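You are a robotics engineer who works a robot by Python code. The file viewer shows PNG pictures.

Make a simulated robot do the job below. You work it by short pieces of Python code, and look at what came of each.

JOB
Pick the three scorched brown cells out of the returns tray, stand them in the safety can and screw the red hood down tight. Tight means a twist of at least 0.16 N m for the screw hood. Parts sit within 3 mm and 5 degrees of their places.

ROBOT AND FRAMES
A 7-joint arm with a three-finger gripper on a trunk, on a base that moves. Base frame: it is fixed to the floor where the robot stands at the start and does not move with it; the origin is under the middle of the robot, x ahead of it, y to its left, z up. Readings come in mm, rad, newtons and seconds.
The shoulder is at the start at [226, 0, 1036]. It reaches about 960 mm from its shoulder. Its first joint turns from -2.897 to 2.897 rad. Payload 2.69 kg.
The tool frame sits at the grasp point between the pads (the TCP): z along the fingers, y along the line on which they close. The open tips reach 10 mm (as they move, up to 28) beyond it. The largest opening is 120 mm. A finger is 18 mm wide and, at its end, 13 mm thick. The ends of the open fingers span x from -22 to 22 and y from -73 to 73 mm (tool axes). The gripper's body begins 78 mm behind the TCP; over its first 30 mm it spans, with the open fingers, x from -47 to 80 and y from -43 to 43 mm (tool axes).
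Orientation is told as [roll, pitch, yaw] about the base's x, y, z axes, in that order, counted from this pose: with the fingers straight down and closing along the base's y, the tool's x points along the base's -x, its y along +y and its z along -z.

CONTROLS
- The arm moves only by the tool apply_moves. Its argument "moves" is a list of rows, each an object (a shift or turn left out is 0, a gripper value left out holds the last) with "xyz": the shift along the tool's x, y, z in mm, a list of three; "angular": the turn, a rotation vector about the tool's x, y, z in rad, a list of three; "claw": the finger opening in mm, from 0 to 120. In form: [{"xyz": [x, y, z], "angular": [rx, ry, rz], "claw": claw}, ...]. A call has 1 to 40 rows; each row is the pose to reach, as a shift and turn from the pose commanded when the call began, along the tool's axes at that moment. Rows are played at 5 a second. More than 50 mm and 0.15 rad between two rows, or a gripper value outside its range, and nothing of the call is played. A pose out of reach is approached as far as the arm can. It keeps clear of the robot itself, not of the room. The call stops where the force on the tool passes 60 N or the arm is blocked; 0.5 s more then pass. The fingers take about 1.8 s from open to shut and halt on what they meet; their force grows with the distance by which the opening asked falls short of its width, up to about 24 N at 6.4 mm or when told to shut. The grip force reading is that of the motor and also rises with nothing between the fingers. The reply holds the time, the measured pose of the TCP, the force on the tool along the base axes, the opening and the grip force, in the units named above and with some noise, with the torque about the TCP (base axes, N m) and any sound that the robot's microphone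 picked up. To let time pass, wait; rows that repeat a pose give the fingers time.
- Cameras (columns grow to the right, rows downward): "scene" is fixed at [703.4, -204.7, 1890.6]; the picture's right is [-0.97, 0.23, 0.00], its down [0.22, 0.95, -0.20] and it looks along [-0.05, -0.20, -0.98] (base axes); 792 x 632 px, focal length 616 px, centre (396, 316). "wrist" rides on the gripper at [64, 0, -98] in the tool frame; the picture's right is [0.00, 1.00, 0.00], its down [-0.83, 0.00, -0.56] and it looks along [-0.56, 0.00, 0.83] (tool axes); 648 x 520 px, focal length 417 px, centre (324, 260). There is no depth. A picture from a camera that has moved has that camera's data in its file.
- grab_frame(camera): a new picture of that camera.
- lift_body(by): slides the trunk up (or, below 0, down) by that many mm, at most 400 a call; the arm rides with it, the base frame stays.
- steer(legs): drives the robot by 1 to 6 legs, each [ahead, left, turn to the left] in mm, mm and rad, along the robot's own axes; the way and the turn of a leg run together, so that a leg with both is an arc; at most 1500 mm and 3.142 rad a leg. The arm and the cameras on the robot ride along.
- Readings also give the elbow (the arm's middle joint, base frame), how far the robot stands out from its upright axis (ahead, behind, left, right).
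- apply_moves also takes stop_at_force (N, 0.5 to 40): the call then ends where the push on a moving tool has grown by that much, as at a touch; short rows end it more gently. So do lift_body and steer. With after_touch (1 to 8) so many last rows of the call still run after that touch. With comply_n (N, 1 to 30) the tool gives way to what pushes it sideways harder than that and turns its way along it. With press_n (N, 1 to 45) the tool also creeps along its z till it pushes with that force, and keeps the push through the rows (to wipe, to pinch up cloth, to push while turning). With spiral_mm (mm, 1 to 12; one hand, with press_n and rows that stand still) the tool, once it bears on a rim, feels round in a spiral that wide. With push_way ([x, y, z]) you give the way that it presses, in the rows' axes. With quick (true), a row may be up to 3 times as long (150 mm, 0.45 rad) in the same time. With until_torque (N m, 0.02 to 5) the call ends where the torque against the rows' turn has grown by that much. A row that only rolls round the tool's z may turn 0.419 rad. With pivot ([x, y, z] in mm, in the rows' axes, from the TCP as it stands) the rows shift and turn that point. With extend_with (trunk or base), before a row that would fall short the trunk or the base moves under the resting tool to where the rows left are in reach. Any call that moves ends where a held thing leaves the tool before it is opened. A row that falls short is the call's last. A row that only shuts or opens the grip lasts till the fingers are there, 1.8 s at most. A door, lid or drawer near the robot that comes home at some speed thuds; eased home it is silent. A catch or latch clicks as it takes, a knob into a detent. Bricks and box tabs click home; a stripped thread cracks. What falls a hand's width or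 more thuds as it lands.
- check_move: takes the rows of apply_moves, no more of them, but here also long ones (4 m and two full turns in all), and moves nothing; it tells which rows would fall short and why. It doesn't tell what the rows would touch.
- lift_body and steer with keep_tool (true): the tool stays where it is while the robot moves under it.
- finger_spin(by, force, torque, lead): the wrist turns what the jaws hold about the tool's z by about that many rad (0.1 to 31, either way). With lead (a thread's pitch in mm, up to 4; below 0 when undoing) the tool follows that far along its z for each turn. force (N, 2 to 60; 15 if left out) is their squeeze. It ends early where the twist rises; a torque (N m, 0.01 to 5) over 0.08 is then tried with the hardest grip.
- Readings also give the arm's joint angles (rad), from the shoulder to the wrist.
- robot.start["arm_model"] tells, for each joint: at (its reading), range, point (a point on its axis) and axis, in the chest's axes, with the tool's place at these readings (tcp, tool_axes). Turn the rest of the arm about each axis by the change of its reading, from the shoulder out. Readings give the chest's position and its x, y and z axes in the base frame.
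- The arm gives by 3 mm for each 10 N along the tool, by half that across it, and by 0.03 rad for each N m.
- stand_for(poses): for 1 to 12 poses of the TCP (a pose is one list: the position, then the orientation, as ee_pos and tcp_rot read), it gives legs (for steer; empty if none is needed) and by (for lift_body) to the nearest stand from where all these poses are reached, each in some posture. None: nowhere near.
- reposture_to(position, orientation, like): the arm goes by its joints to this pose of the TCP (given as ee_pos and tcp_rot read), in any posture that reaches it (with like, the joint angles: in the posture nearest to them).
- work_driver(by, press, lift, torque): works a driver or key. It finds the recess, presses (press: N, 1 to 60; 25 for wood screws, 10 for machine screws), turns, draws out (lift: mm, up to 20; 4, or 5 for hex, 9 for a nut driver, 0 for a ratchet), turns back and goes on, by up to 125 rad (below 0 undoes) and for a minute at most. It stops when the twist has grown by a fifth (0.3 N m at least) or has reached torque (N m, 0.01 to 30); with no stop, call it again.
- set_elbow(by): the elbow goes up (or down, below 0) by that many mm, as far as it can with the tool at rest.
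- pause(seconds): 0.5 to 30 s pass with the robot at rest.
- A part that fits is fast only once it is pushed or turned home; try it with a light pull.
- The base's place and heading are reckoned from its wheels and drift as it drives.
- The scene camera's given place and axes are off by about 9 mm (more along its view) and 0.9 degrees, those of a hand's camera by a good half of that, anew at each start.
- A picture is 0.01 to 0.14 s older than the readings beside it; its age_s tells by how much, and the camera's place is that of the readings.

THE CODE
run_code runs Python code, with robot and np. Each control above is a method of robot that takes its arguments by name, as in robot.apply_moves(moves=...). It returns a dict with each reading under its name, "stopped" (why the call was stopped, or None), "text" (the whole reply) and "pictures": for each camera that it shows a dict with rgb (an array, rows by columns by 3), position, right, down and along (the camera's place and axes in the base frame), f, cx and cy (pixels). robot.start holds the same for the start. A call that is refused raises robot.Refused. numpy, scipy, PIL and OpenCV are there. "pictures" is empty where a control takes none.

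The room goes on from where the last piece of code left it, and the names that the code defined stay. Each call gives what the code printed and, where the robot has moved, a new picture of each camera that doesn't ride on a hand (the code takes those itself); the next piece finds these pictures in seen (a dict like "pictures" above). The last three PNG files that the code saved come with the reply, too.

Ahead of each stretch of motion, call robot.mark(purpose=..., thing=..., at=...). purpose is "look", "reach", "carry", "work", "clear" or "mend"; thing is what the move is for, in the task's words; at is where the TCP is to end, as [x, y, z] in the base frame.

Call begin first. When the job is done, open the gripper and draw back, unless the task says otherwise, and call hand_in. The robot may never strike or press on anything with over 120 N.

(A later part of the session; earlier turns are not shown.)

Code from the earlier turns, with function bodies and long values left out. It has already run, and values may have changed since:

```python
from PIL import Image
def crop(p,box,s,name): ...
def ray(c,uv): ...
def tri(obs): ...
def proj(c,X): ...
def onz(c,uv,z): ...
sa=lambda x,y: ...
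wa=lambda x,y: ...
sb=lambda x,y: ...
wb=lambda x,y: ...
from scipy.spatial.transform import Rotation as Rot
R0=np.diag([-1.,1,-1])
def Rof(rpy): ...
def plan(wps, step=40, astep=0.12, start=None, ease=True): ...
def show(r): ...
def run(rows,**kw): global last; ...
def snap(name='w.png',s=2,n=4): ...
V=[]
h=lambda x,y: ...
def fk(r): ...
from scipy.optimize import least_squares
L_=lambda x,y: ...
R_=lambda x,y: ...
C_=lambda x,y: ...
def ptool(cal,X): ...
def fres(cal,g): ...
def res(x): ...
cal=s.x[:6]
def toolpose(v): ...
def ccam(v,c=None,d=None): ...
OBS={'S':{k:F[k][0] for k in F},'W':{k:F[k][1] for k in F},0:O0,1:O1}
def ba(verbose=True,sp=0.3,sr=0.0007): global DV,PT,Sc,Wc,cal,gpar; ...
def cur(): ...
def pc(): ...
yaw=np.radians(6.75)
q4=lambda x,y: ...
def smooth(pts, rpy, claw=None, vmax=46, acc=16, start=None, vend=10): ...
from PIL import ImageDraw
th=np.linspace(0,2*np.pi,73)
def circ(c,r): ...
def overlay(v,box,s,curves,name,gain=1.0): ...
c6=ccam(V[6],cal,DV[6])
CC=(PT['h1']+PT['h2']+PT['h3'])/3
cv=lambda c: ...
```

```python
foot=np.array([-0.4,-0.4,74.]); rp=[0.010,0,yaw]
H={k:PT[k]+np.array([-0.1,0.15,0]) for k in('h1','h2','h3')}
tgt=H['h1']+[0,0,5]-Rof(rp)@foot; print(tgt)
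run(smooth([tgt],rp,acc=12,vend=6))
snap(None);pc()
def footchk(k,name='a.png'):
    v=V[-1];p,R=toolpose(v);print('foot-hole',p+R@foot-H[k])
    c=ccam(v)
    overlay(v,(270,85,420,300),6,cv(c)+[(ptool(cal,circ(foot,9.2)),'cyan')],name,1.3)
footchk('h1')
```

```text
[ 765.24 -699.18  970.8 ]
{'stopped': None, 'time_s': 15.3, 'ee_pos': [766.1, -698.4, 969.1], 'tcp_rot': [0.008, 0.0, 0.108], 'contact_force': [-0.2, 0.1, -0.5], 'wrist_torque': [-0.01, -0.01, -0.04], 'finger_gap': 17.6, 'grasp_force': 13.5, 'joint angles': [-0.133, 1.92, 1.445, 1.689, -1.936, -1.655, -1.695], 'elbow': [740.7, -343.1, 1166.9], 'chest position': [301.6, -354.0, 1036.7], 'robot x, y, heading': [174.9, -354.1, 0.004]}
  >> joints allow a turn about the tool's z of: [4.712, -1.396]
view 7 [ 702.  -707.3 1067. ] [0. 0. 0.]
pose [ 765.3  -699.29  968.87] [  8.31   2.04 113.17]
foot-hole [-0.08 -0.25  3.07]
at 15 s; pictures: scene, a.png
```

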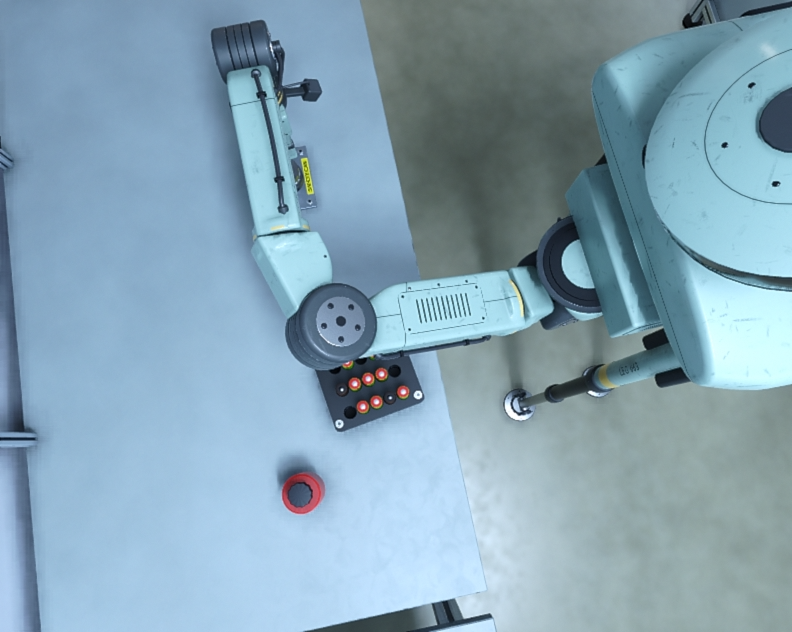

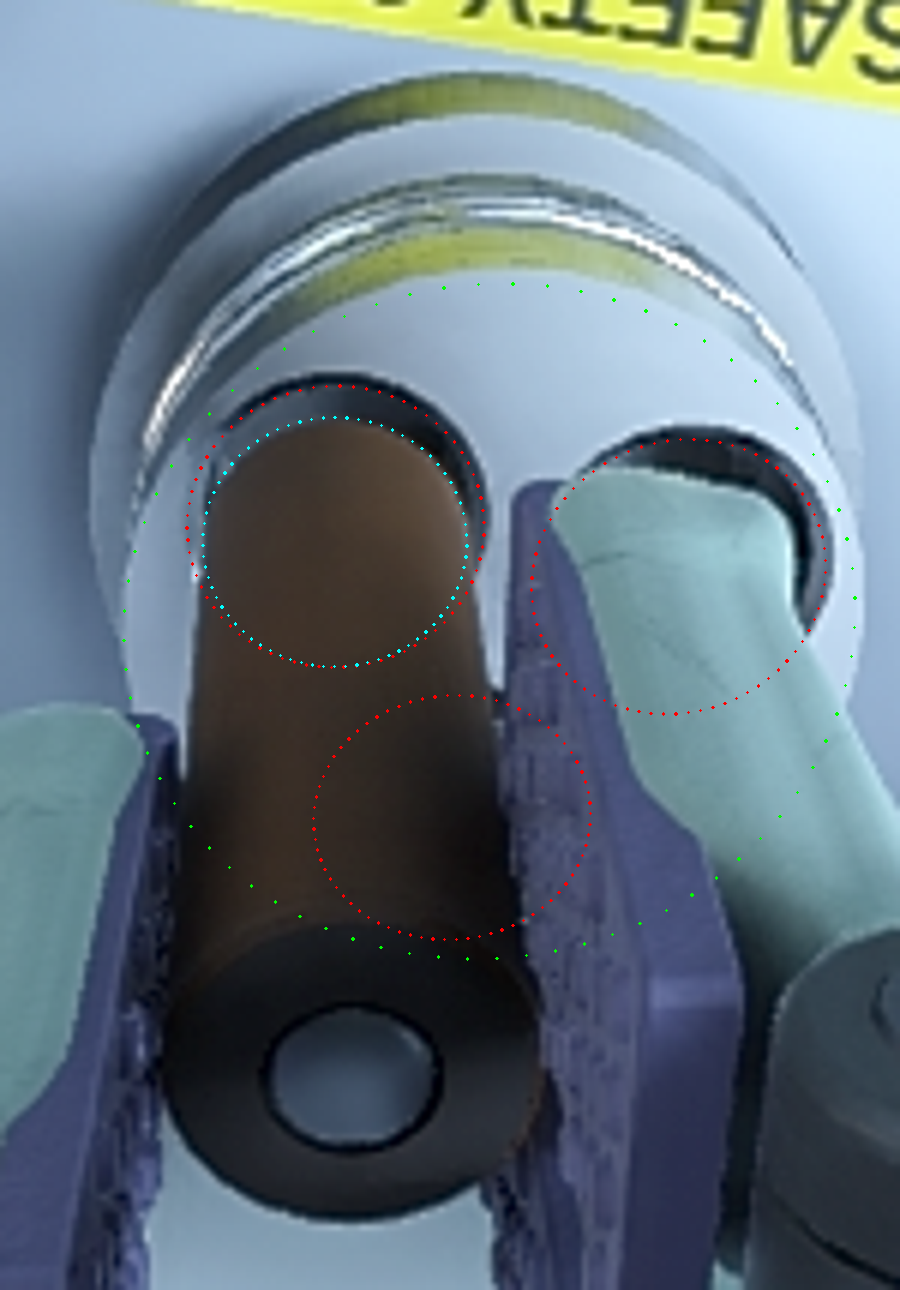

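```python
for z in (865,860,855,850): print(z,np.linalg.norm((onz(c6,(280+270/6,75+459/6),z)-H['h1'])[:2]))
p,e=cur()
q=p+[-0.6,0.1,0]
run(plan([(q+[0,0,-3],None,None,5),(q+[0,0,-33],None,None,5),(q+[0,0,-45],None,None,2)],start=(p,e)),stop_at_force=4)
snap(None);pc();footchk('h1')
```

```text
865 10.35996018008771
860 12.123887407779964
855 13.88831705807508
850 15.653079231265771
{'stopped': "stopped in row 8: the force on the tool changed by as much as was asked; the commanded pose now lies on the row's line, as far along as the tool got", 'time_s': 17.4, 'ee_pos': [766.7, -698.9, 939.8], 'tcp_rot': [0.008, 0.0, 0.108], 'contact_force': [-0.9, 0.4, 0.6], 'wrist_torque': [0.03, -0.03, 0.0], 'finger_gap': 17.6, 'grasp_force': 14.2, 'joint angles': [-0.138, 1.895, 1.487, 1.723, -1.908, -1.609, -1.705], 'elbow': [745.4, -341.8, 1152.2], 'chest position': [301.0, -353.2, 1035.5], 'robot x, y, heading': [174.9, -354.1, 0.004]}
  >> joints allow a turn about the tool's z of: [4.712, -1.396]
  >> stopped in row 8: the force on the tool changed by as much as was asked; the commanded pose now lies on the row's line, as far along as the tool got
view 8 [ 701.6 -706.9 1036.6] [0. 0. 0.]
pose [ 764.89 -699.07  938.45] [  6.93   2.33 112.42]
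foot-hole [ -0.49  -0.14 -27.35]
at 17 s; pictures: scene, a.png
```

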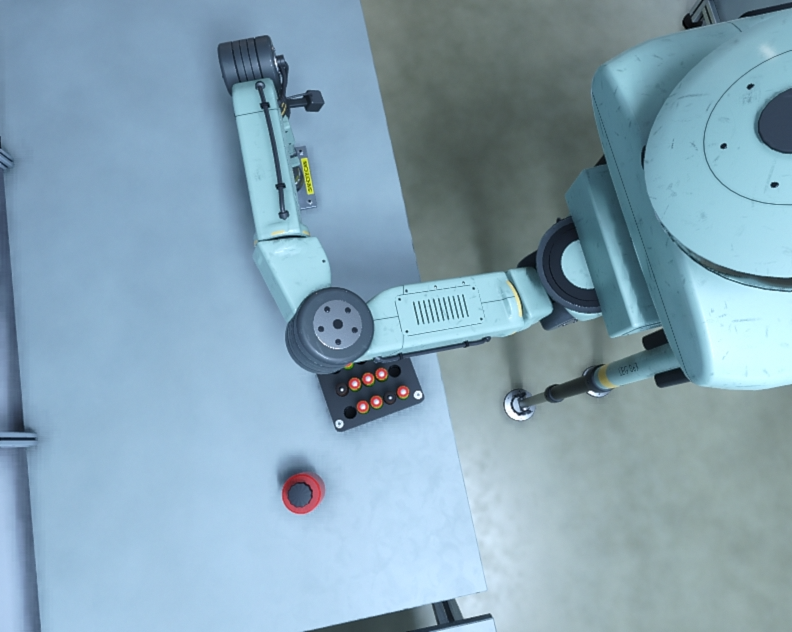

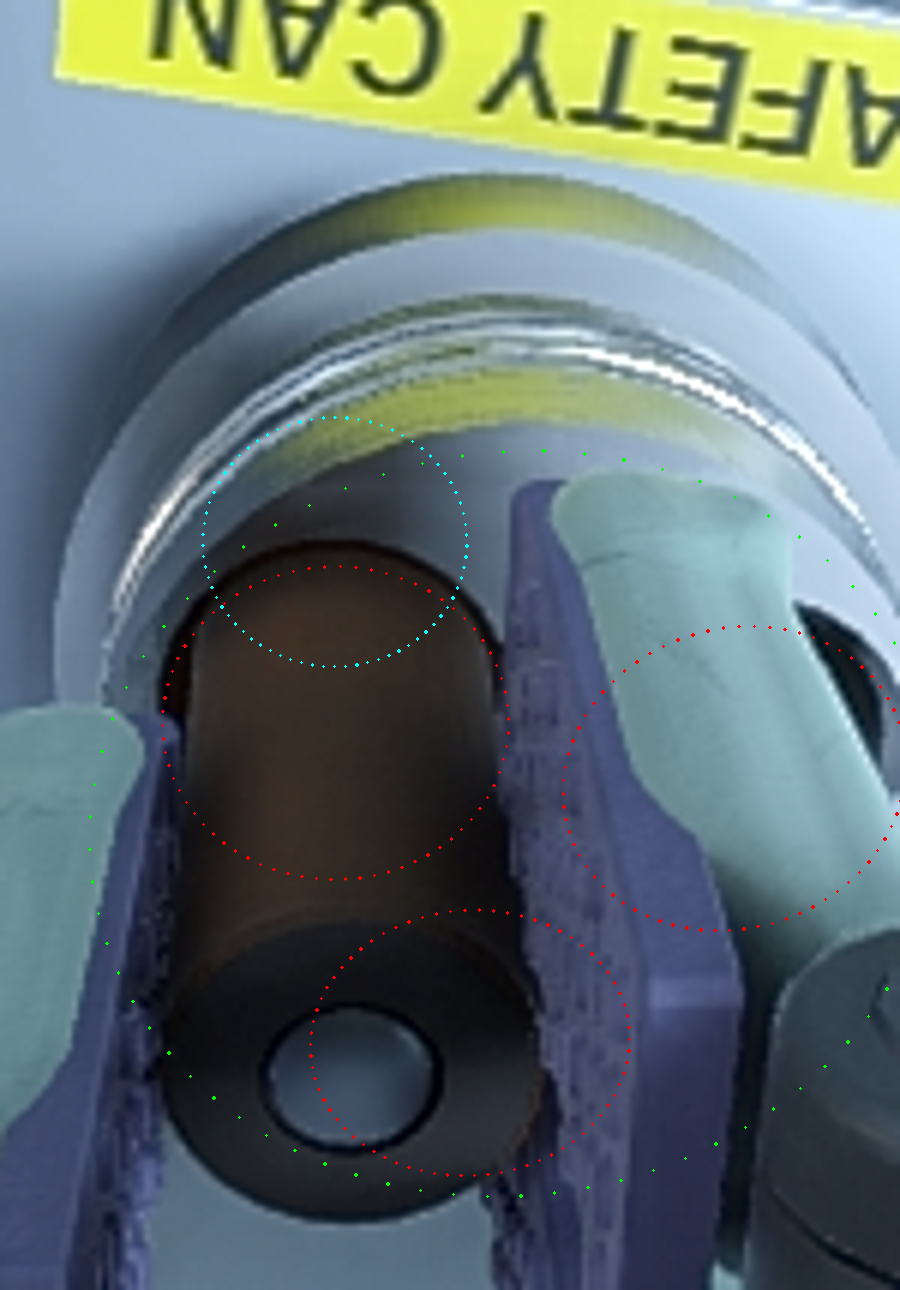

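```python
p,e=cur()
robot.mark(purpose='clear',thing='first scorched brown cell',at=[765,-699,975])
run([{'claw':26}])
snap(None);crop(V[-1],(270,85,420,300),4,'a.png')
robot.mark(purpose='reach',thing='second scorched brown cell',at=[682.7,-260.2,928])
p,e=cur()
C=PT['C']
run(smooth([p+[0,0,30],p+[-1,8,44],p+[-6,35,52],[C[0]+7,C[1]-36,982],[C[0]+1,C[1]-7,974],[C[0],C[1],962]],[0,0,yaw],acc=14))
snap();pc()
```

```text
{'stopped': None, 'time_s': 17.9, 'ee_pos': [766.8, -698.3, 940.2], 'tcp_rot': [0.008, 0.0, 0.108], 'contact_force': [0.5, -0.3, -0.2], 'wrist_torque': [0.0, 0.01, -0.04], 'finger_gap': 25.5, 'grasp_force': 0.0, 'joint angles': [-0.141, 1.895, 1.485, 1.724, -1.908, -1.609, -1.705], 'elbow': [742.1, -340.7, 1154.0], 'chest position': [301.1, -353.2, 1035.5], 'robot x, y, heading': [174.9, -354.1, 0.004]}
  >> mean force: [0.29, -0.21, 0.07]
  >> joints allow a turn about the tool's z of: [4.712, -1.396]
view 9 [ 702.  -705.4 1037.6] [0. 0. 0.]
{'stopped': None, 'time_s': 21.1, 'ee_pos': [683.2, -260.2, 963.7], 'tcp_rot': [-0.002, -0.005, 0.115], 'contact_force': [0.7, 0.8, 0.3], 'wrist_torque': [0.01, -0.03, 0.01], 'finger_gap': 25.5, 'grasp_force': 0.0, 'joint angles': [-1.564, 1.791, 1.108, 2.363, -2.056, -1.717, -0.998], 'elbow': [436.9, -6.1, 1128.4], 'chest position': [301.0, -353.3, 1035.4], 'robot x, y, heading': [174.9, -354.1, 0.002]}
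  >> joints allow a turn about the tool's z of: [4.014, -0.698]
view 10 [ 617.5 -266.9 1061.7] [0. 0. 0.]
pose [ 681.56 -259.24  964.04] [ -0.99  -5.26 120.46]
at 21 s; pictures: scene, a.png, w.png
```

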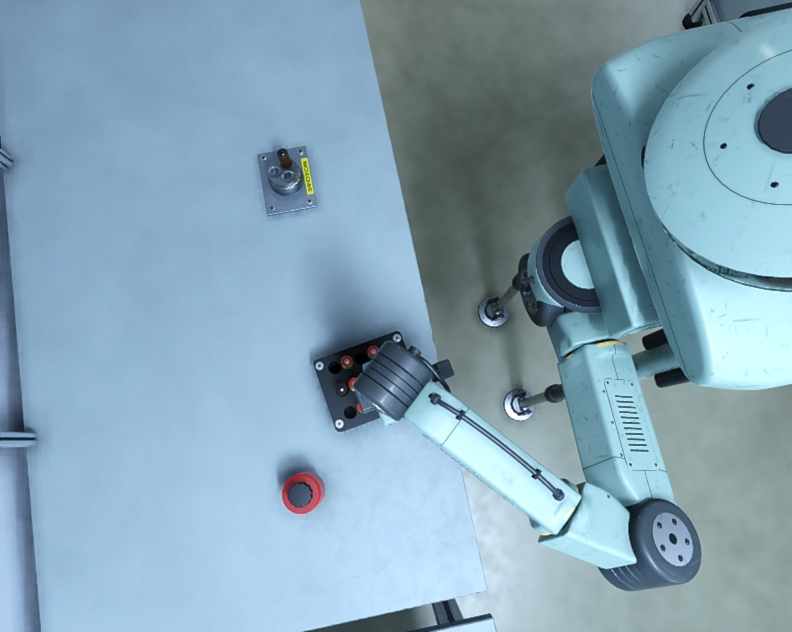

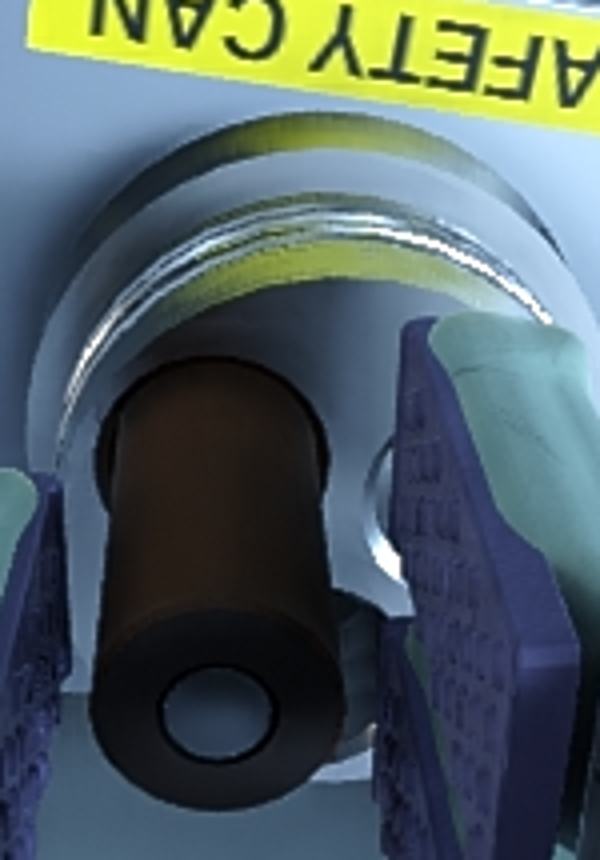

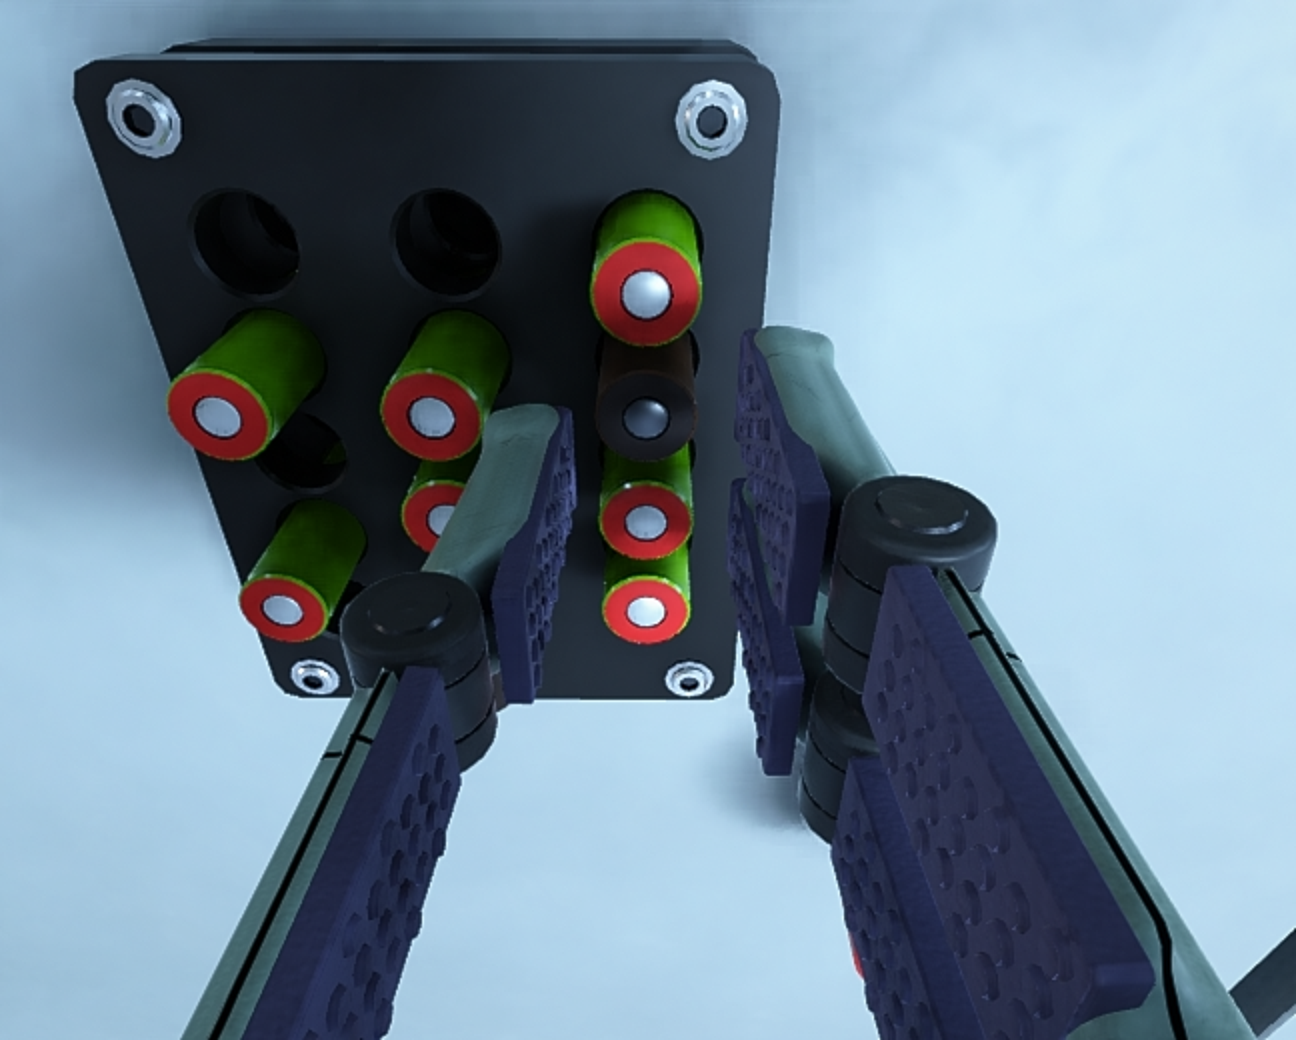

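```python
OBS[10]={'g30':h(646.5,295),'C':h(646,417.5),'g32':h(646,522.5),'g33':h(646,611.5),'g21':h(432,417.5),'s1':h(143.5,119),'s2':h(711.5,119.5),'s3':h(314,678),'s4':h(689,679)}
ba(False,sp=0.7,sr=0.001)
for k in('B','C','h1','h2','h3','knob'): print(k,PT[k])
def curc(i=None):
    i=len(V)-1 if i is None else i
    p,R=toolpose(V[i]); d=DV.get(i,np.zeros(6))
    return p+d[:3],Rot.from_matrix(Rot.from_rotvec(d[3:]).as_matrix()@R@R0).as_euler('xyz')
p,e=curc();C=PT['C'];print('C in tool',Rof(e).T@(C-p))
t=C+[0.2,-0.8,0]
run(plan([([t[0],t[1],C[2]+31],[0,0,yaw],None,20),([t[0],t[1],C[2]+9],None,None,12)],start=(p,e)),stop_at_force=6)
snap(None);pc();crop(V[-1],(220,120,440,400),4,'a.png')
```

```text
cost 43.22748673567763 cal [ 3.43 -0.4   7.7 ] [ 4.91 -0.97 -1.51] sd [0.24 0.23 0.35] [1.44 1.68 1.45] g [45.67 28.02 12.98  9.    0.03  1.97]
ds [-2.51  4.08  9.51] [13.22 11.19 -4.42] dw [-0.99  2.59 -0.1 ] [-1.4   0.75  0.94]
 dv 0 [ 0.46 -0.71  0.21] [-0.38 -0.34 -0.35]
 dv 1 [-1.    0.2  -0.05] [0.04 0.61 0.11]
 dv 2 [-0.11  0.16  0.33] [ 0.4  -0.07 -0.36]
 dv 3 [ 0.34 -0.37  0.08] [-0.15 -0.12 -0.28]
 dv 5 [-0.28 -0.15  0.06] [ 0.11 -0.11  0.1 ]
 dv 6 [ 0.5   0.9  -0.14] [ 0.28 -0.09 -0.2 ]
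 dv 10 [-0.01 -0.03 -0.45] [ 0.22 -0.02  0.17]
 rms S 0.28; rms W 0.17; rms 0 0.12; rms 1 0.2; rms 2 0.16; rms 3 0.2; rms 5 0.16; rms 6 0.1; rms 10 0.16;
B [ 754.08 -290.7   919.75]
C [ 682.36 -260.47  919.77]
h1 [ 766.22 -698.49  891.84]
h2 [ 767.19 -673.68  891.85]
h3 [ 788.3  -687.    891.83]
knob [ 847.85 -147.94  938.17]
C in tool [-0.42 -1.26 43.83]
{'stopped': None, 'time_s': 22.9, 'ee_pos': [685.8, -262.3, 927.9], 'tcp_rot': [0.004, 0.004, 0.117], 'contact_force': [-0.3, 0.0, -0.7], 'wrist_torque': [-0.04, -0.02, 0.01], 'finger_gap': 25.5, 'grasp_force': 0.0, 'joint angles': [-1.546, 1.752, 1.204, 2.403, -1.967, -1.679, -1.023], 'elbow': [441.1, -3.7, 1113.3], 'chest position': [301.1, -353.2, 1035.4], 'robot x, y, heading': [174.9, -354.1, 0.004]}
  >> joints allow a turn about the tool's z of: [4.014, -1.047]
view 11 [ 620.9 -270.1 1025.5] [0. 0. 0.]
pose [ 683.86 -262.09  927.15] [  3.89   5.44 120.5 ]
at 23 s; pictures: scene, a.png
```

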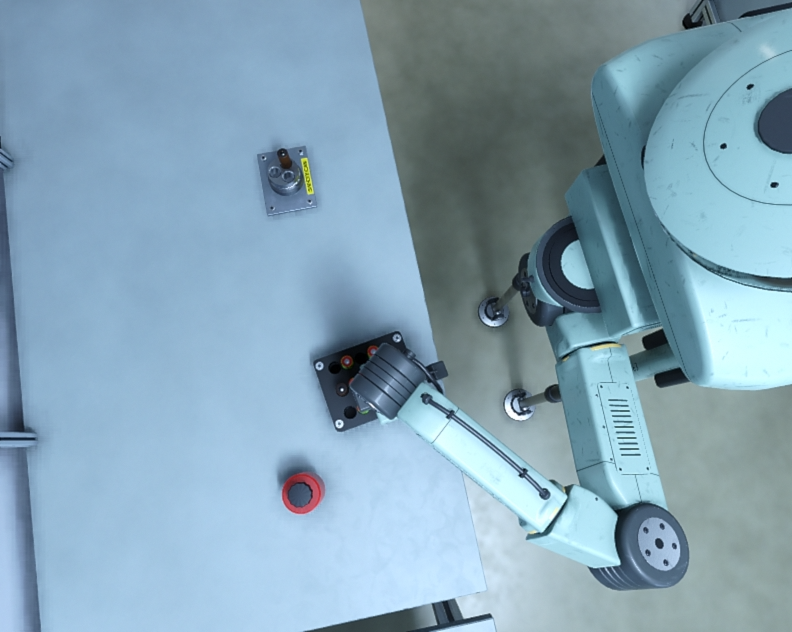

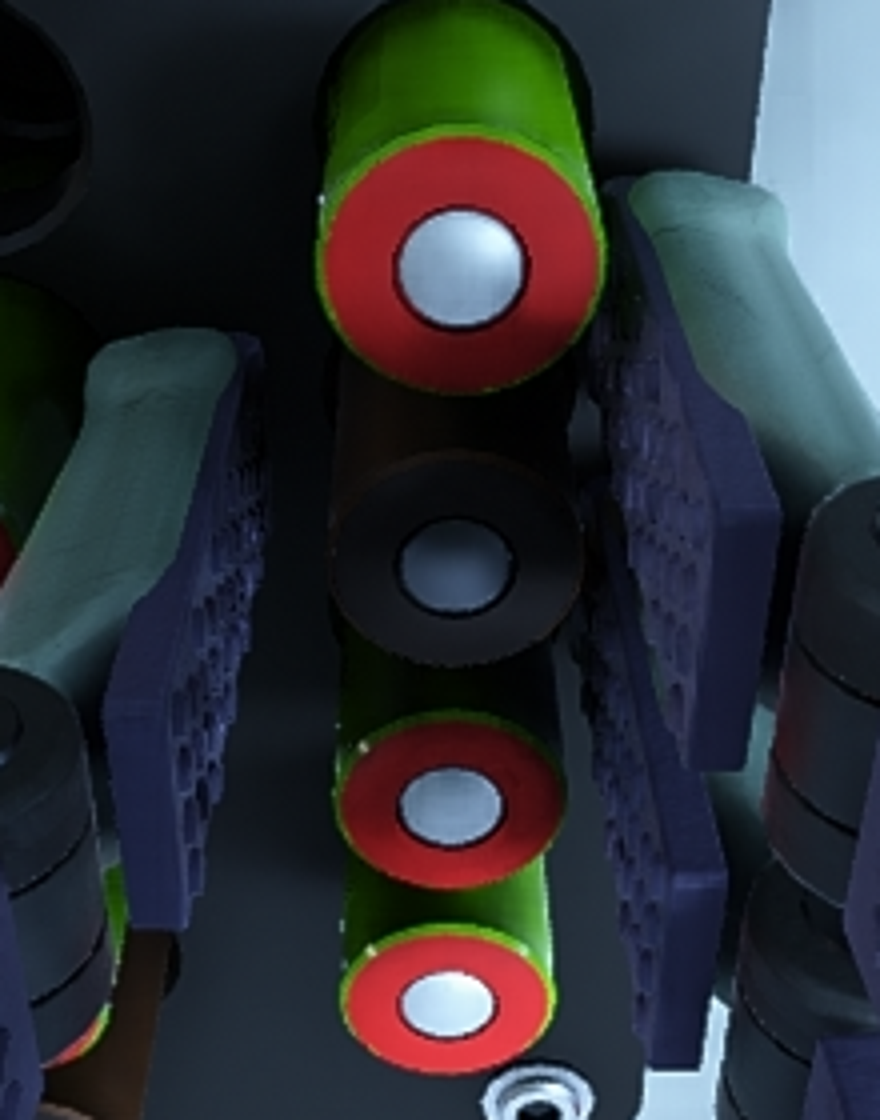

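```python
def loc(obs,i=None,sp=0.8,sr=0.0012):
    i=len(V)-1 if i is None else i
    def res(d):
        c=ccam(V[i],cal,d)
        return np.r_[np.concatenate([(proj(c,PT[k] if isinstance(k,str) else k)-uv)/0.4 for k,uv in obs]),d[:3]/sp,d[3:]/sr]
    s=least_squares(res,np.zeros(6),x_scale='jac');DV[i]=s.x;print('loc',s.x[:3],s.x[3:]*1000,'cost',round(s.cost,2));return curc(i)
p,e=loc([('C',q4(456,567)),('g30',q4(461,268)),('g32',q4(451,806)),('g33',q4(448,1004))])
d=Rof(e).T@(PT['C']-p);print('C in tool',d)
run([{'xyz':[float(d[0]+0.4),float(d[1]-0.2),0],'claw':12.5}]*3)
snap(None);pc();crop(V[-1],(220,120,440,400),4,'a.png')
```

```text
loc [ 0.35 -0.25 -0.05] [ 0.01 -0.14 -0.11] cost 2.37
C in tool [1.57 2.05 7.36]
{'stopped': None, 'time_s': 23.6, 'ee_pos': [682.2, -261.0, 929.0], 'tcp_rot': [0.004, 0.004, 0.117], 'contact_force': [0.6, 0.4, 0.1], 'wrist_torque': [-0.02, 0.0, -0.02], 'finger_gap': 18.2, 'grasp_force': 16.0, 'joint angles': [-1.559, 1.749, 1.201, 2.41, -1.969, -1.681, -1.019], 'elbow': [437.1, 0.5, 1109.0], 'chest position': [301.1, -353.2, 1035.4], 'robot x, y, heading': [174.9, -354.1, 0.004]}
  >> mean force: [-0.07, 0.1, 0.22]
  >> joints allow a turn about the tool's z of: [4.014, -1.047]
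view 12 [ 618.6 -269.3 1026.5] [0. 0. 0.]
pose [ 681.65 -261.31  928.21] [  2.9    4.58 121.6 ]
at 24 s; pictures: scene, a.png
```

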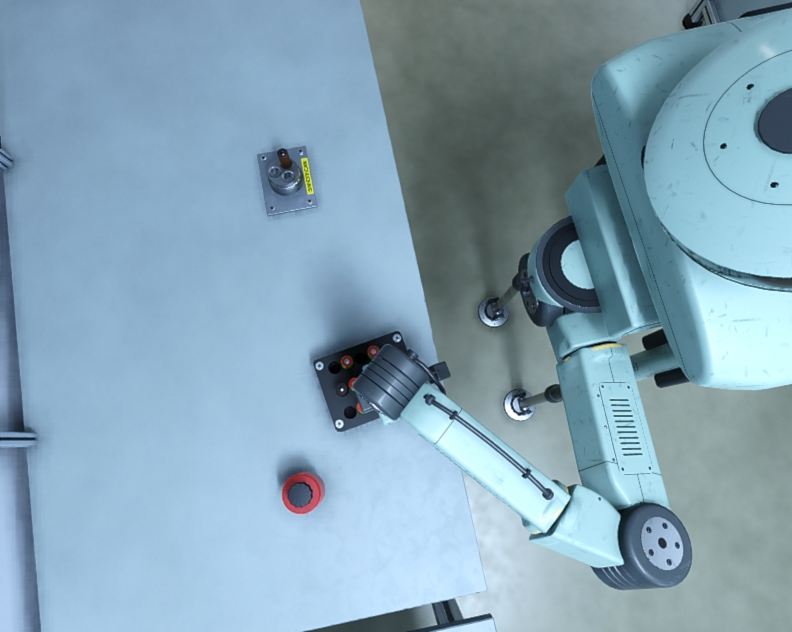

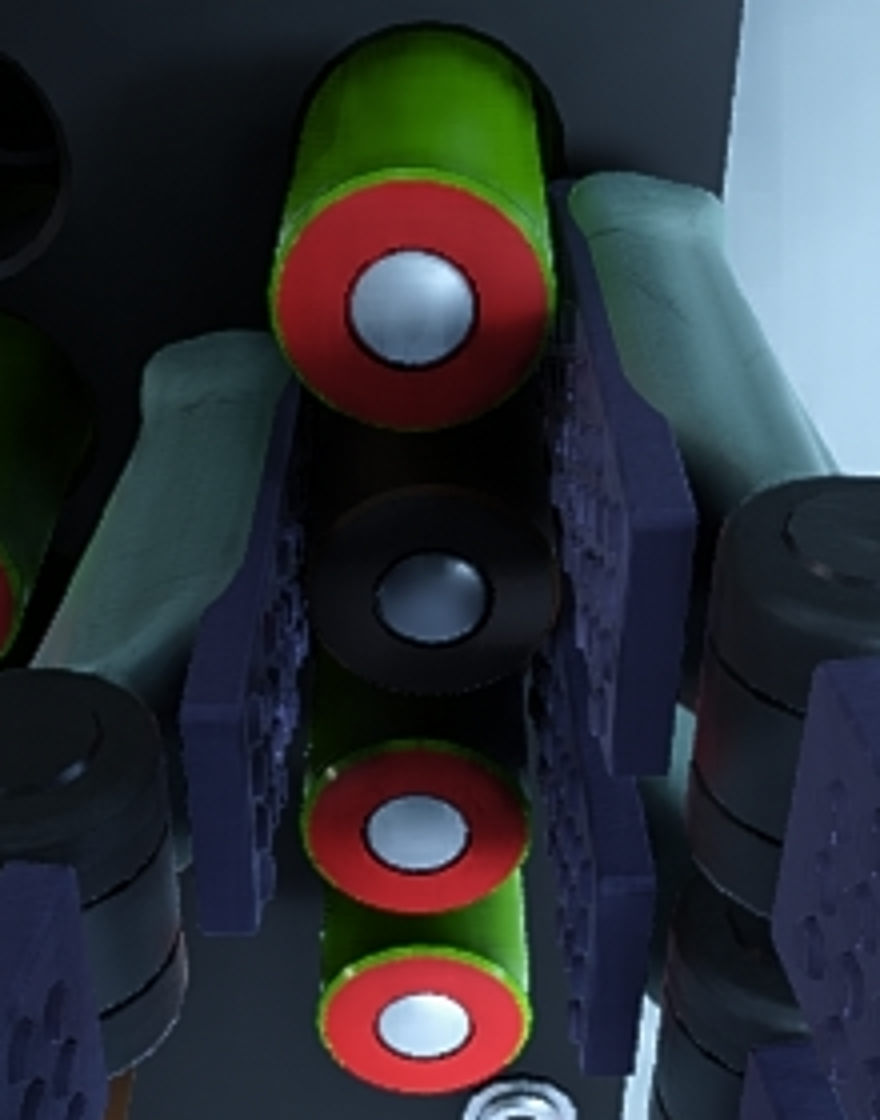

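```python
p,e=cur();H={k:PT[k].copy() for k in('h1','h2','h3')};CC=sum(H.values())/3
t=H['h3']+[-1,0,0]
robot.mark(purpose='carry',thing='second scorched brown cell to the safety can',at=[788,-687,938])
rows=plan([(p+[0,0,5],None,None),(p+[0,0,15],None,None),(p+[0,0,31],None,None),(p+[0,0,53],None,None),(p+[0,0,79],None,None),(p+[5,-22,94],None,None),(p+[14,-59,97],None,None),
 ([t[0]-8,t[1]+40,1018],[0.005,0,yaw],None,46),([t[0]-2,t[1]+12,1012],None,None),([t[0],t[1]+1,1000],None,None),([t[0],t[1],988],None,None),([t[0],t[1],982],None,None)],start=(p,e))
run(rows);snap();pc()
foot=np.array([-1.2,-0.2,73.2]);footchk('h3')
```

```text
{'stopped': None, 'time_s': 27.8, 'ee_pos': [782.9, -687.7, 983.6], 'tcp_rot': [0.002, -0.002, 0.109], 'contact_force': [-0.2, 0.9, 0.3], 'wrist_torque': [0.01, 0.02, 0.01], 'finger_gap': 18.2, 'grasp_force': 14.8, 'joint angles': [-0.159, 1.93, 1.419, 1.653, -1.941, -1.686, -1.646], 'elbow': [738.8, -332.3, 1166.5], 'chest position': [301.0, -353.6, 1035.2], 'robot x, y, heading': [174.9, -354.1, 0.004]}
  >> joints allow a turn about the tool's z of: [4.712, -1.396]
view 13 [ 719.  -695.8 1080.8] [0. 0. 0.]
pose [ 782.69 -688.47  982.87] [  1.7   -1.1  111.98]
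foot-hole [-4.34 -1.4  17.84]
at 28 s; pictures: scene, w.png, a.png
```

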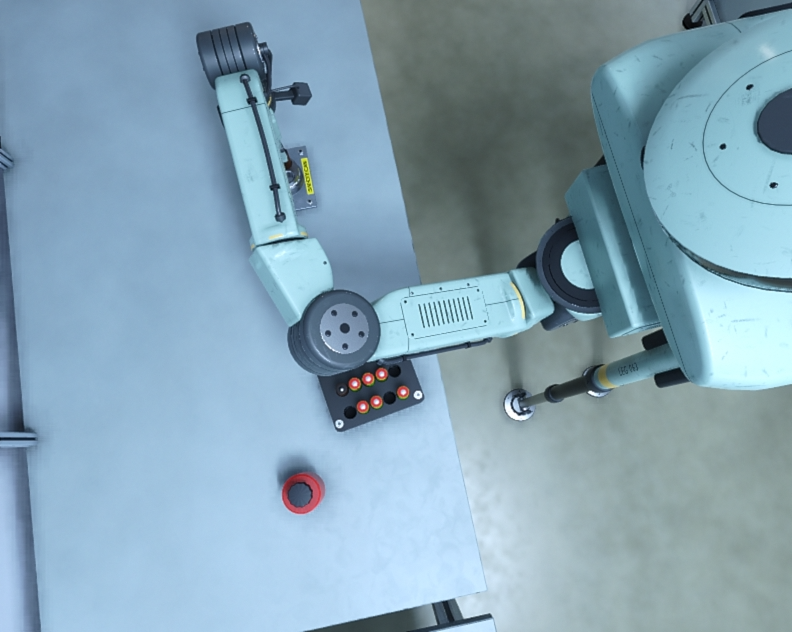

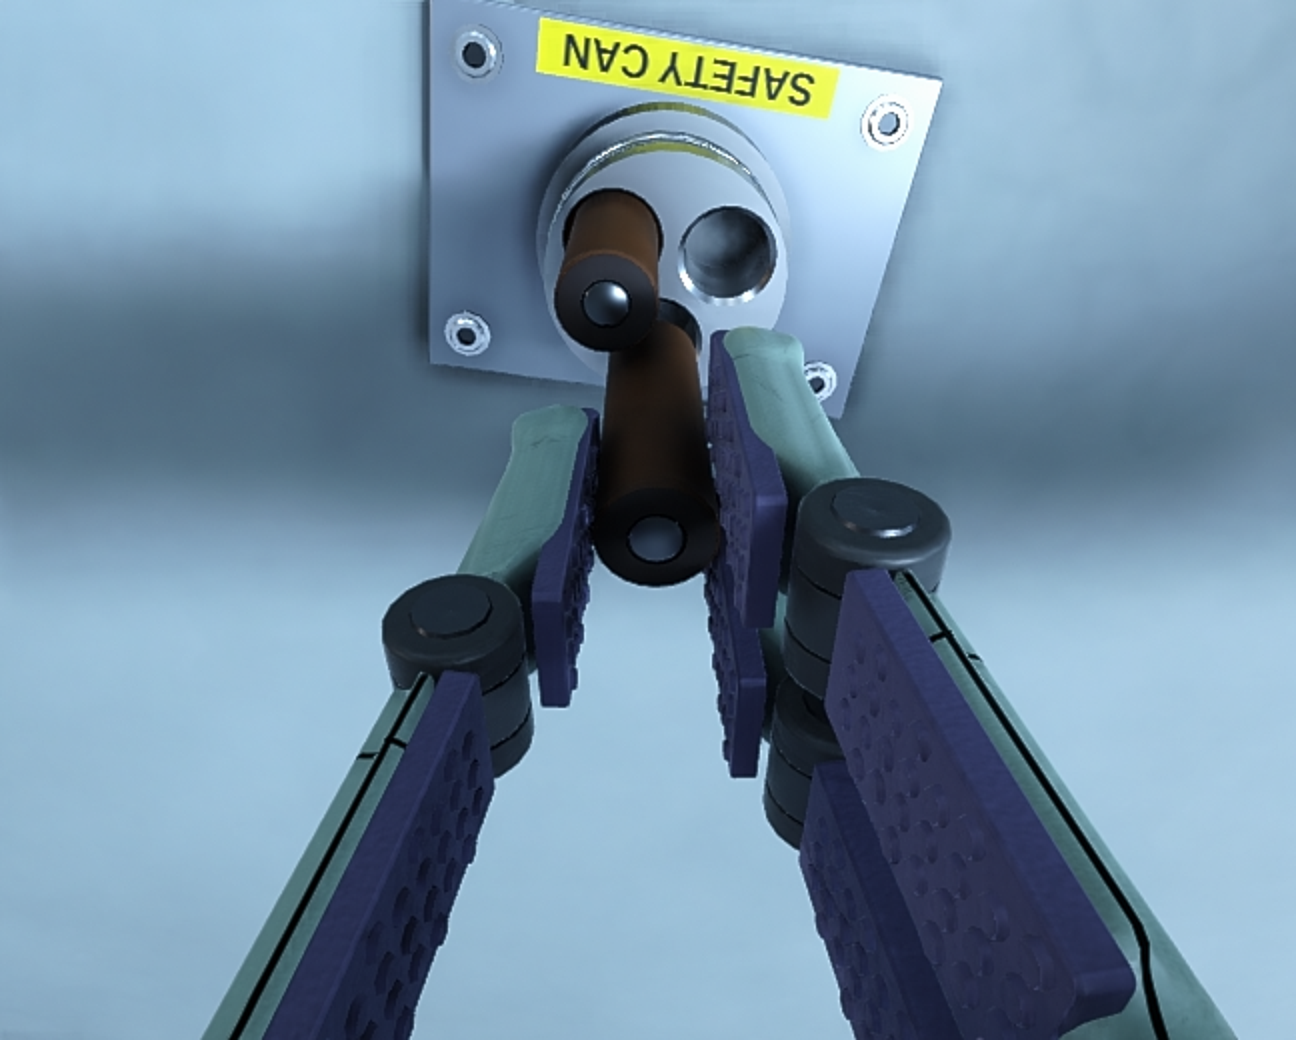

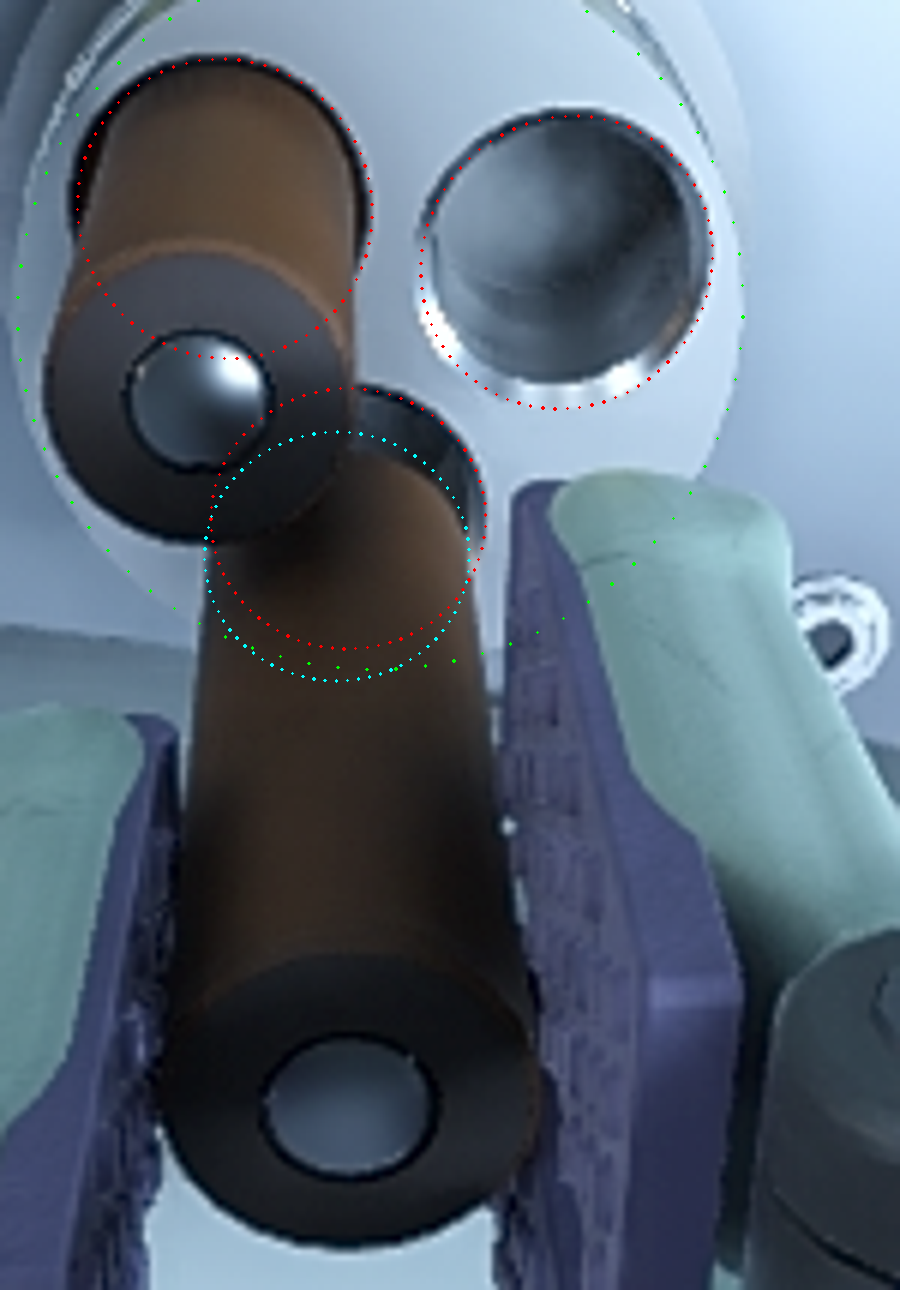

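```python
q6=lambda x,y:(270+x/6,85+y/6)
OBS[13]={'p1':h(476,52),'p2':h(886.5,122),'p4':h(467.5,333.5),'h2':q6(564,259)}
ba(False,sp=0.7,sr=0.001)
H={k:PT[k].copy() for k in('h1','h2','h3')};CC=sum(H.values())/3;print(H,CC)
foot=np.array([-2.0,-0.2,73.2]);p,e=curc();print('foot-hole',p+Rof(e)@foot-H['h3'])
rp=[e[0]+0.002,e[1]+0.004,e[2]]
tgt=H['h3']+[-0.3,0,5]-Rof(rp)@foot;print(tgt)
run(plan([(tgt+[0,0,5],rp,None),(tgt,None,None)],start=(p,e)))
snap();pc();footchk('h3')
```

```text
cost 46.55801203759122 cal [ 3.38 -0.42  7.63] [ 4.68 -0.36 -1.41] sd [0.24 0.22 0.35] [1.41 1.65 1.36] g [45.7  28.03 12.99  9.    0.05  1.96]
ds [-3.57  3.97  9.28] [13.33 10.16 -4.53] dw [-0.96  2.63 -0.05] [-1.15  0.66  0.63]
 dv 0 [ 0.44 -0.84  0.08] [-0.53 -0.3  -0.41]
 dv 1 [-0.95  0.19 -0.13] [0.07 0.62 0.18]
 dv 2 [-0.13  0.17  0.27] [ 0.4  -0.07 -0.36]
 dv 3 [ 0.29 -0.36  0.04] [-0.15 -0.12 -0.27]
 dv 5 [-0.27 -0.16  0.02] [ 0.11 -0.12  0.09]
 dv 6 [ 0.67  0.69 -0.72] [ 0.24 -0.15 -0.36]
 dv 10 [-0.01 -0.01 -0.49] [ 0.23 -0.06  0.11]
 dv 13 [-0.09  0.21  1.03] [0.14 0.13 0.15]
 rms S 0.29; rms W 0.17; rms 0 0.17; rms 1 0.2; rms 2 0.16; rms 3 0.19; rms 5 0.16; rms 6 0.19; rms 10 0.16; rms 13 0.17;
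{'h1': array([ 766.11, -698.58,  891.53]), 'h2': array([ 766.87, -673.6 ,  891.56]), 'h3': array([ 788.2 , -687.1 ,  891.52])} [ 773.72 -686.43  891.54]
foot-hole [-3.53 -1.   19.17]
[ 786.14 -687.38  969.73]
{'stopped': None, 'time_s': 28.6, 'ee_pos': [787.5, -687.5, 969.4], 'tcp_rot': [0.004, -0.002, 0.109], 'contact_force': [0.0, -0.9, -0.9], 'wrist_torque': [-0.01, 0.03, -0.01], 'finger_gap': 18.2, 'grasp_force': 15.4, 'joint angles': [-0.161, 1.908, 1.436, 1.662, -1.92, -1.67, -1.644], 'elbow': [740.6, -334.7, 1156.5], 'chest position': [301.0, -353.6, 1035.2], 'robot x, y, heading': [174.9, -354.1, 0.004]}
  >> joints allow a turn about the tool's z of: [4.712, -1.396]
view 14 [ 721.4 -694.2 1067.6] [0. 0. 0.]
pose [ 785.19 -686.7   969.75] [  3.06  -2.29 112.42]
foot-hole [-0.86  0.67  5.03]
at 29 s; pictures: scene, w.png, a.png
```

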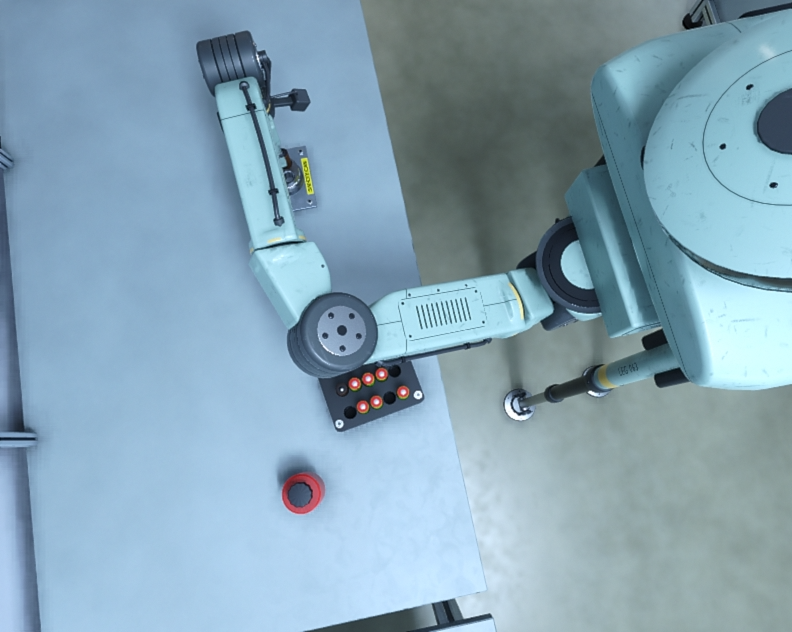

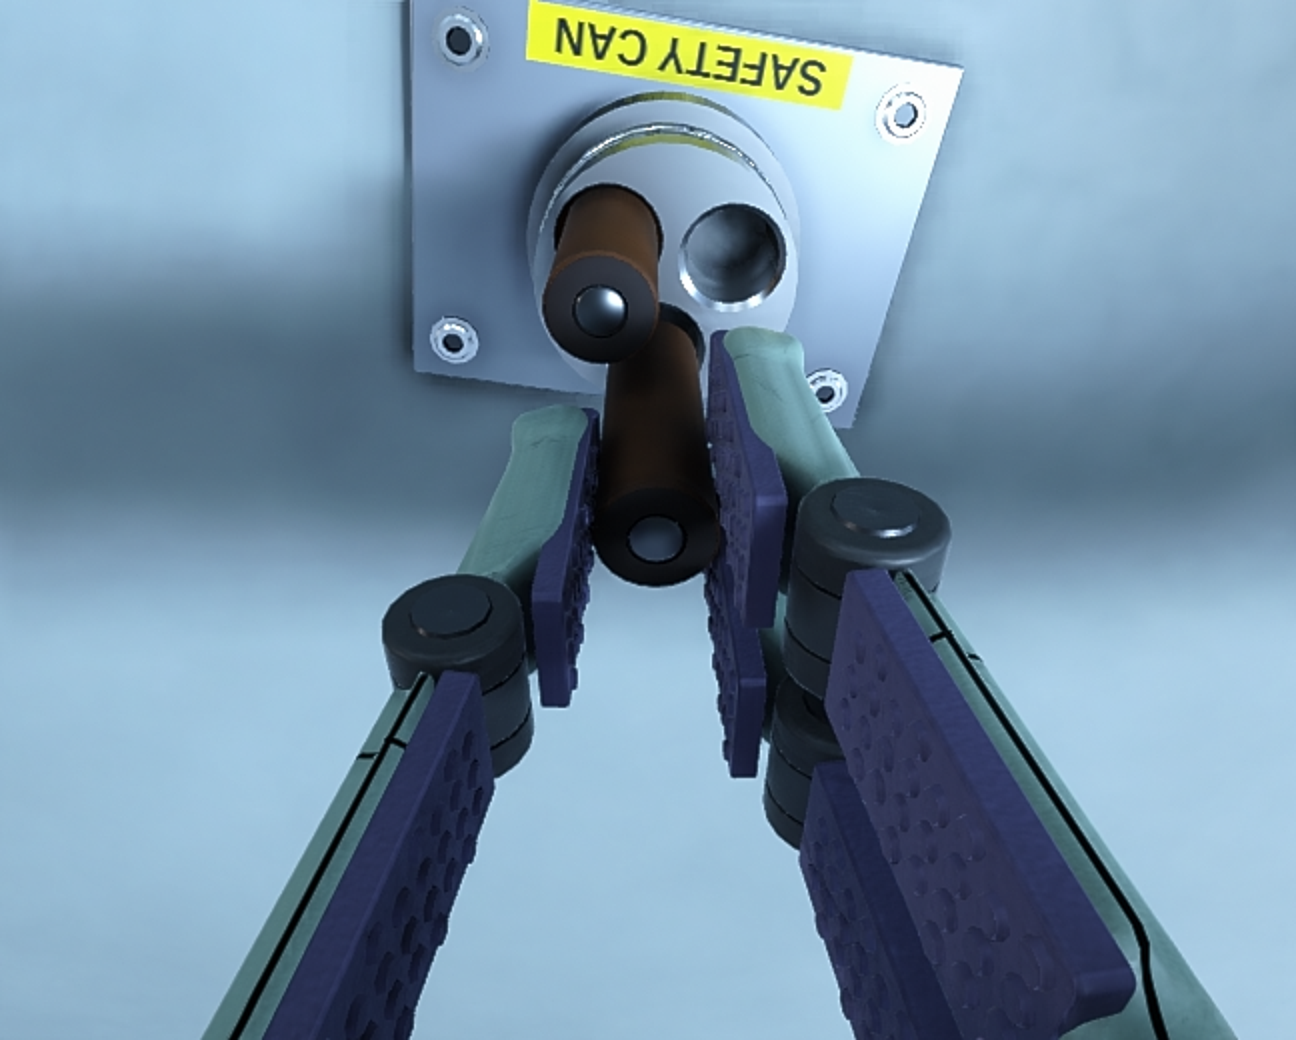

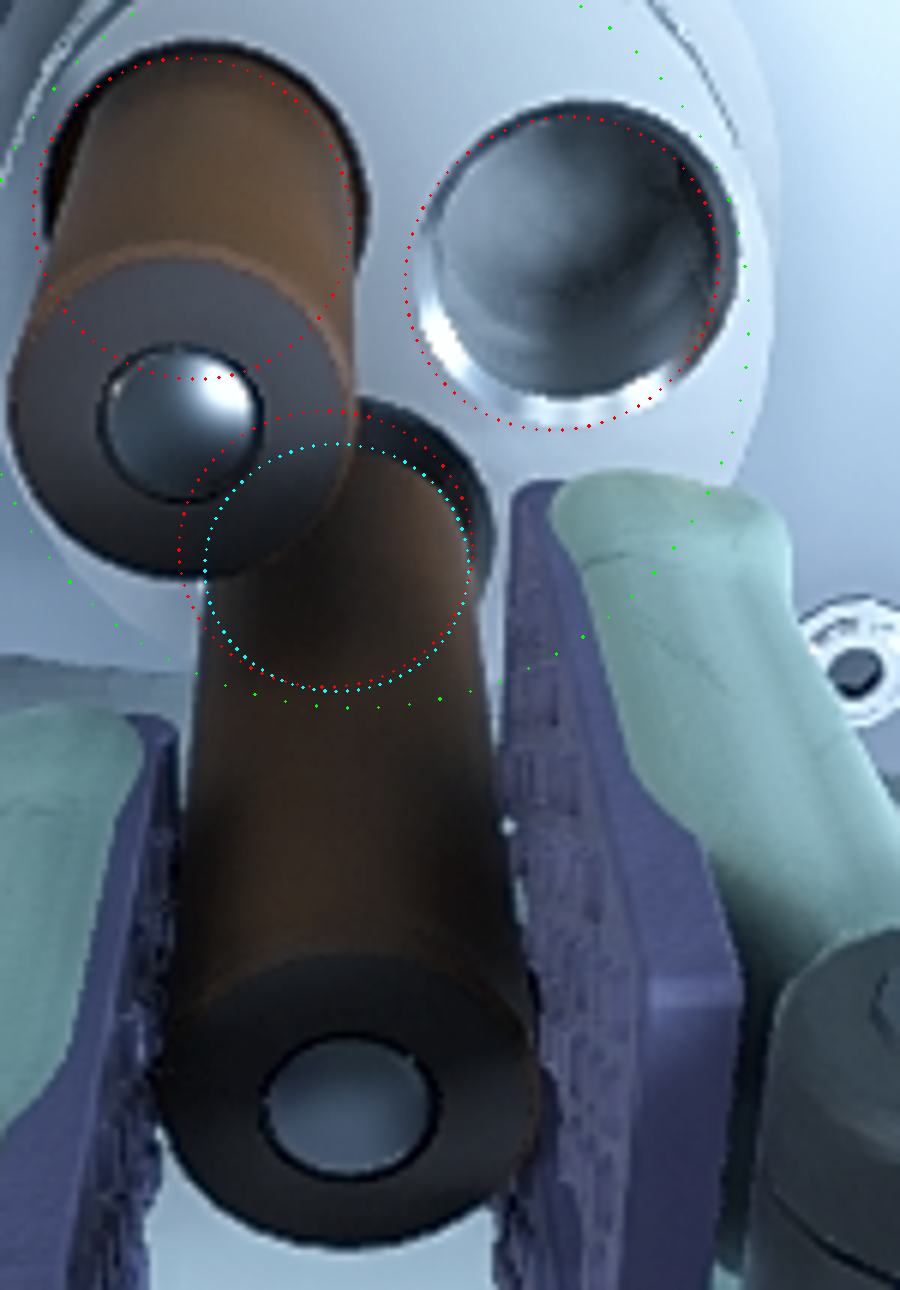

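```python
p,e=loc([('p1',h(461,38)),('p2',h(902.5,113)),('p4',h(454,339.5)),('h2',q6(577,264))])
d=p+Rof(e)@foot-H['h3'];print('foot-hole',d)
q=p-[d[0]+0.2,d[1],0]
run(plan([(q+[0,0,-3],None,None,5),(q+[0,0,-28],None,None,5),(q+[0,0,-38],None,None,2)],start=(p,e)),stop_at_force=4)
snap();pc();footchk('h3')
```

```text
loc [ 0.96 -0.88  0.42] [-0.09 -0.08  0.05] cost 2.1
foot-hole [ 0.11 -0.21  5.44]
{'stopped': "stopped in row 9: the force on the tool changed by as much as was asked; the commanded pose now lies on the row's line, as far along as the tool got", 'time_s': 30.9, 'ee_pos': [787.0, -686.0, 940.0], 'tcp_rot': [0.002, -0.004, 0.109], 'contact_force': [0.0, -0.8, 0.3], 'wrist_torque': [-0.05, -0.06, 0.01], 'finger_gap': 18.2, 'grasp_force': 14.8, 'joint angles': [-0.169, 1.874, 1.475, 1.702, -1.881, -1.623, -1.656], 'elbow': [742.3, -327.6, 1144.1], 'chest position': [300.8, -354.6, 1035.2], 'robot x, y, heading': [174.9, -354.1, 0.004]}
  >> joints allow a turn about the tool's z of: [4.712, -1.396]
  >> stopped in row 9: the force on the tool changed by as much as was asked; the commanded pose now lies on the row's line, as far along as the tool got
view 15 [ 721.3 -694.5 1036.8] [0. 0. 0.]
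pose [ 785.11 -687.13  938.95] [  2.49  -2.38 111.17]
foot-hole [ -0.92   0.19 -25.77]
at 31 s; pictures: scene, w.png, a.png
```

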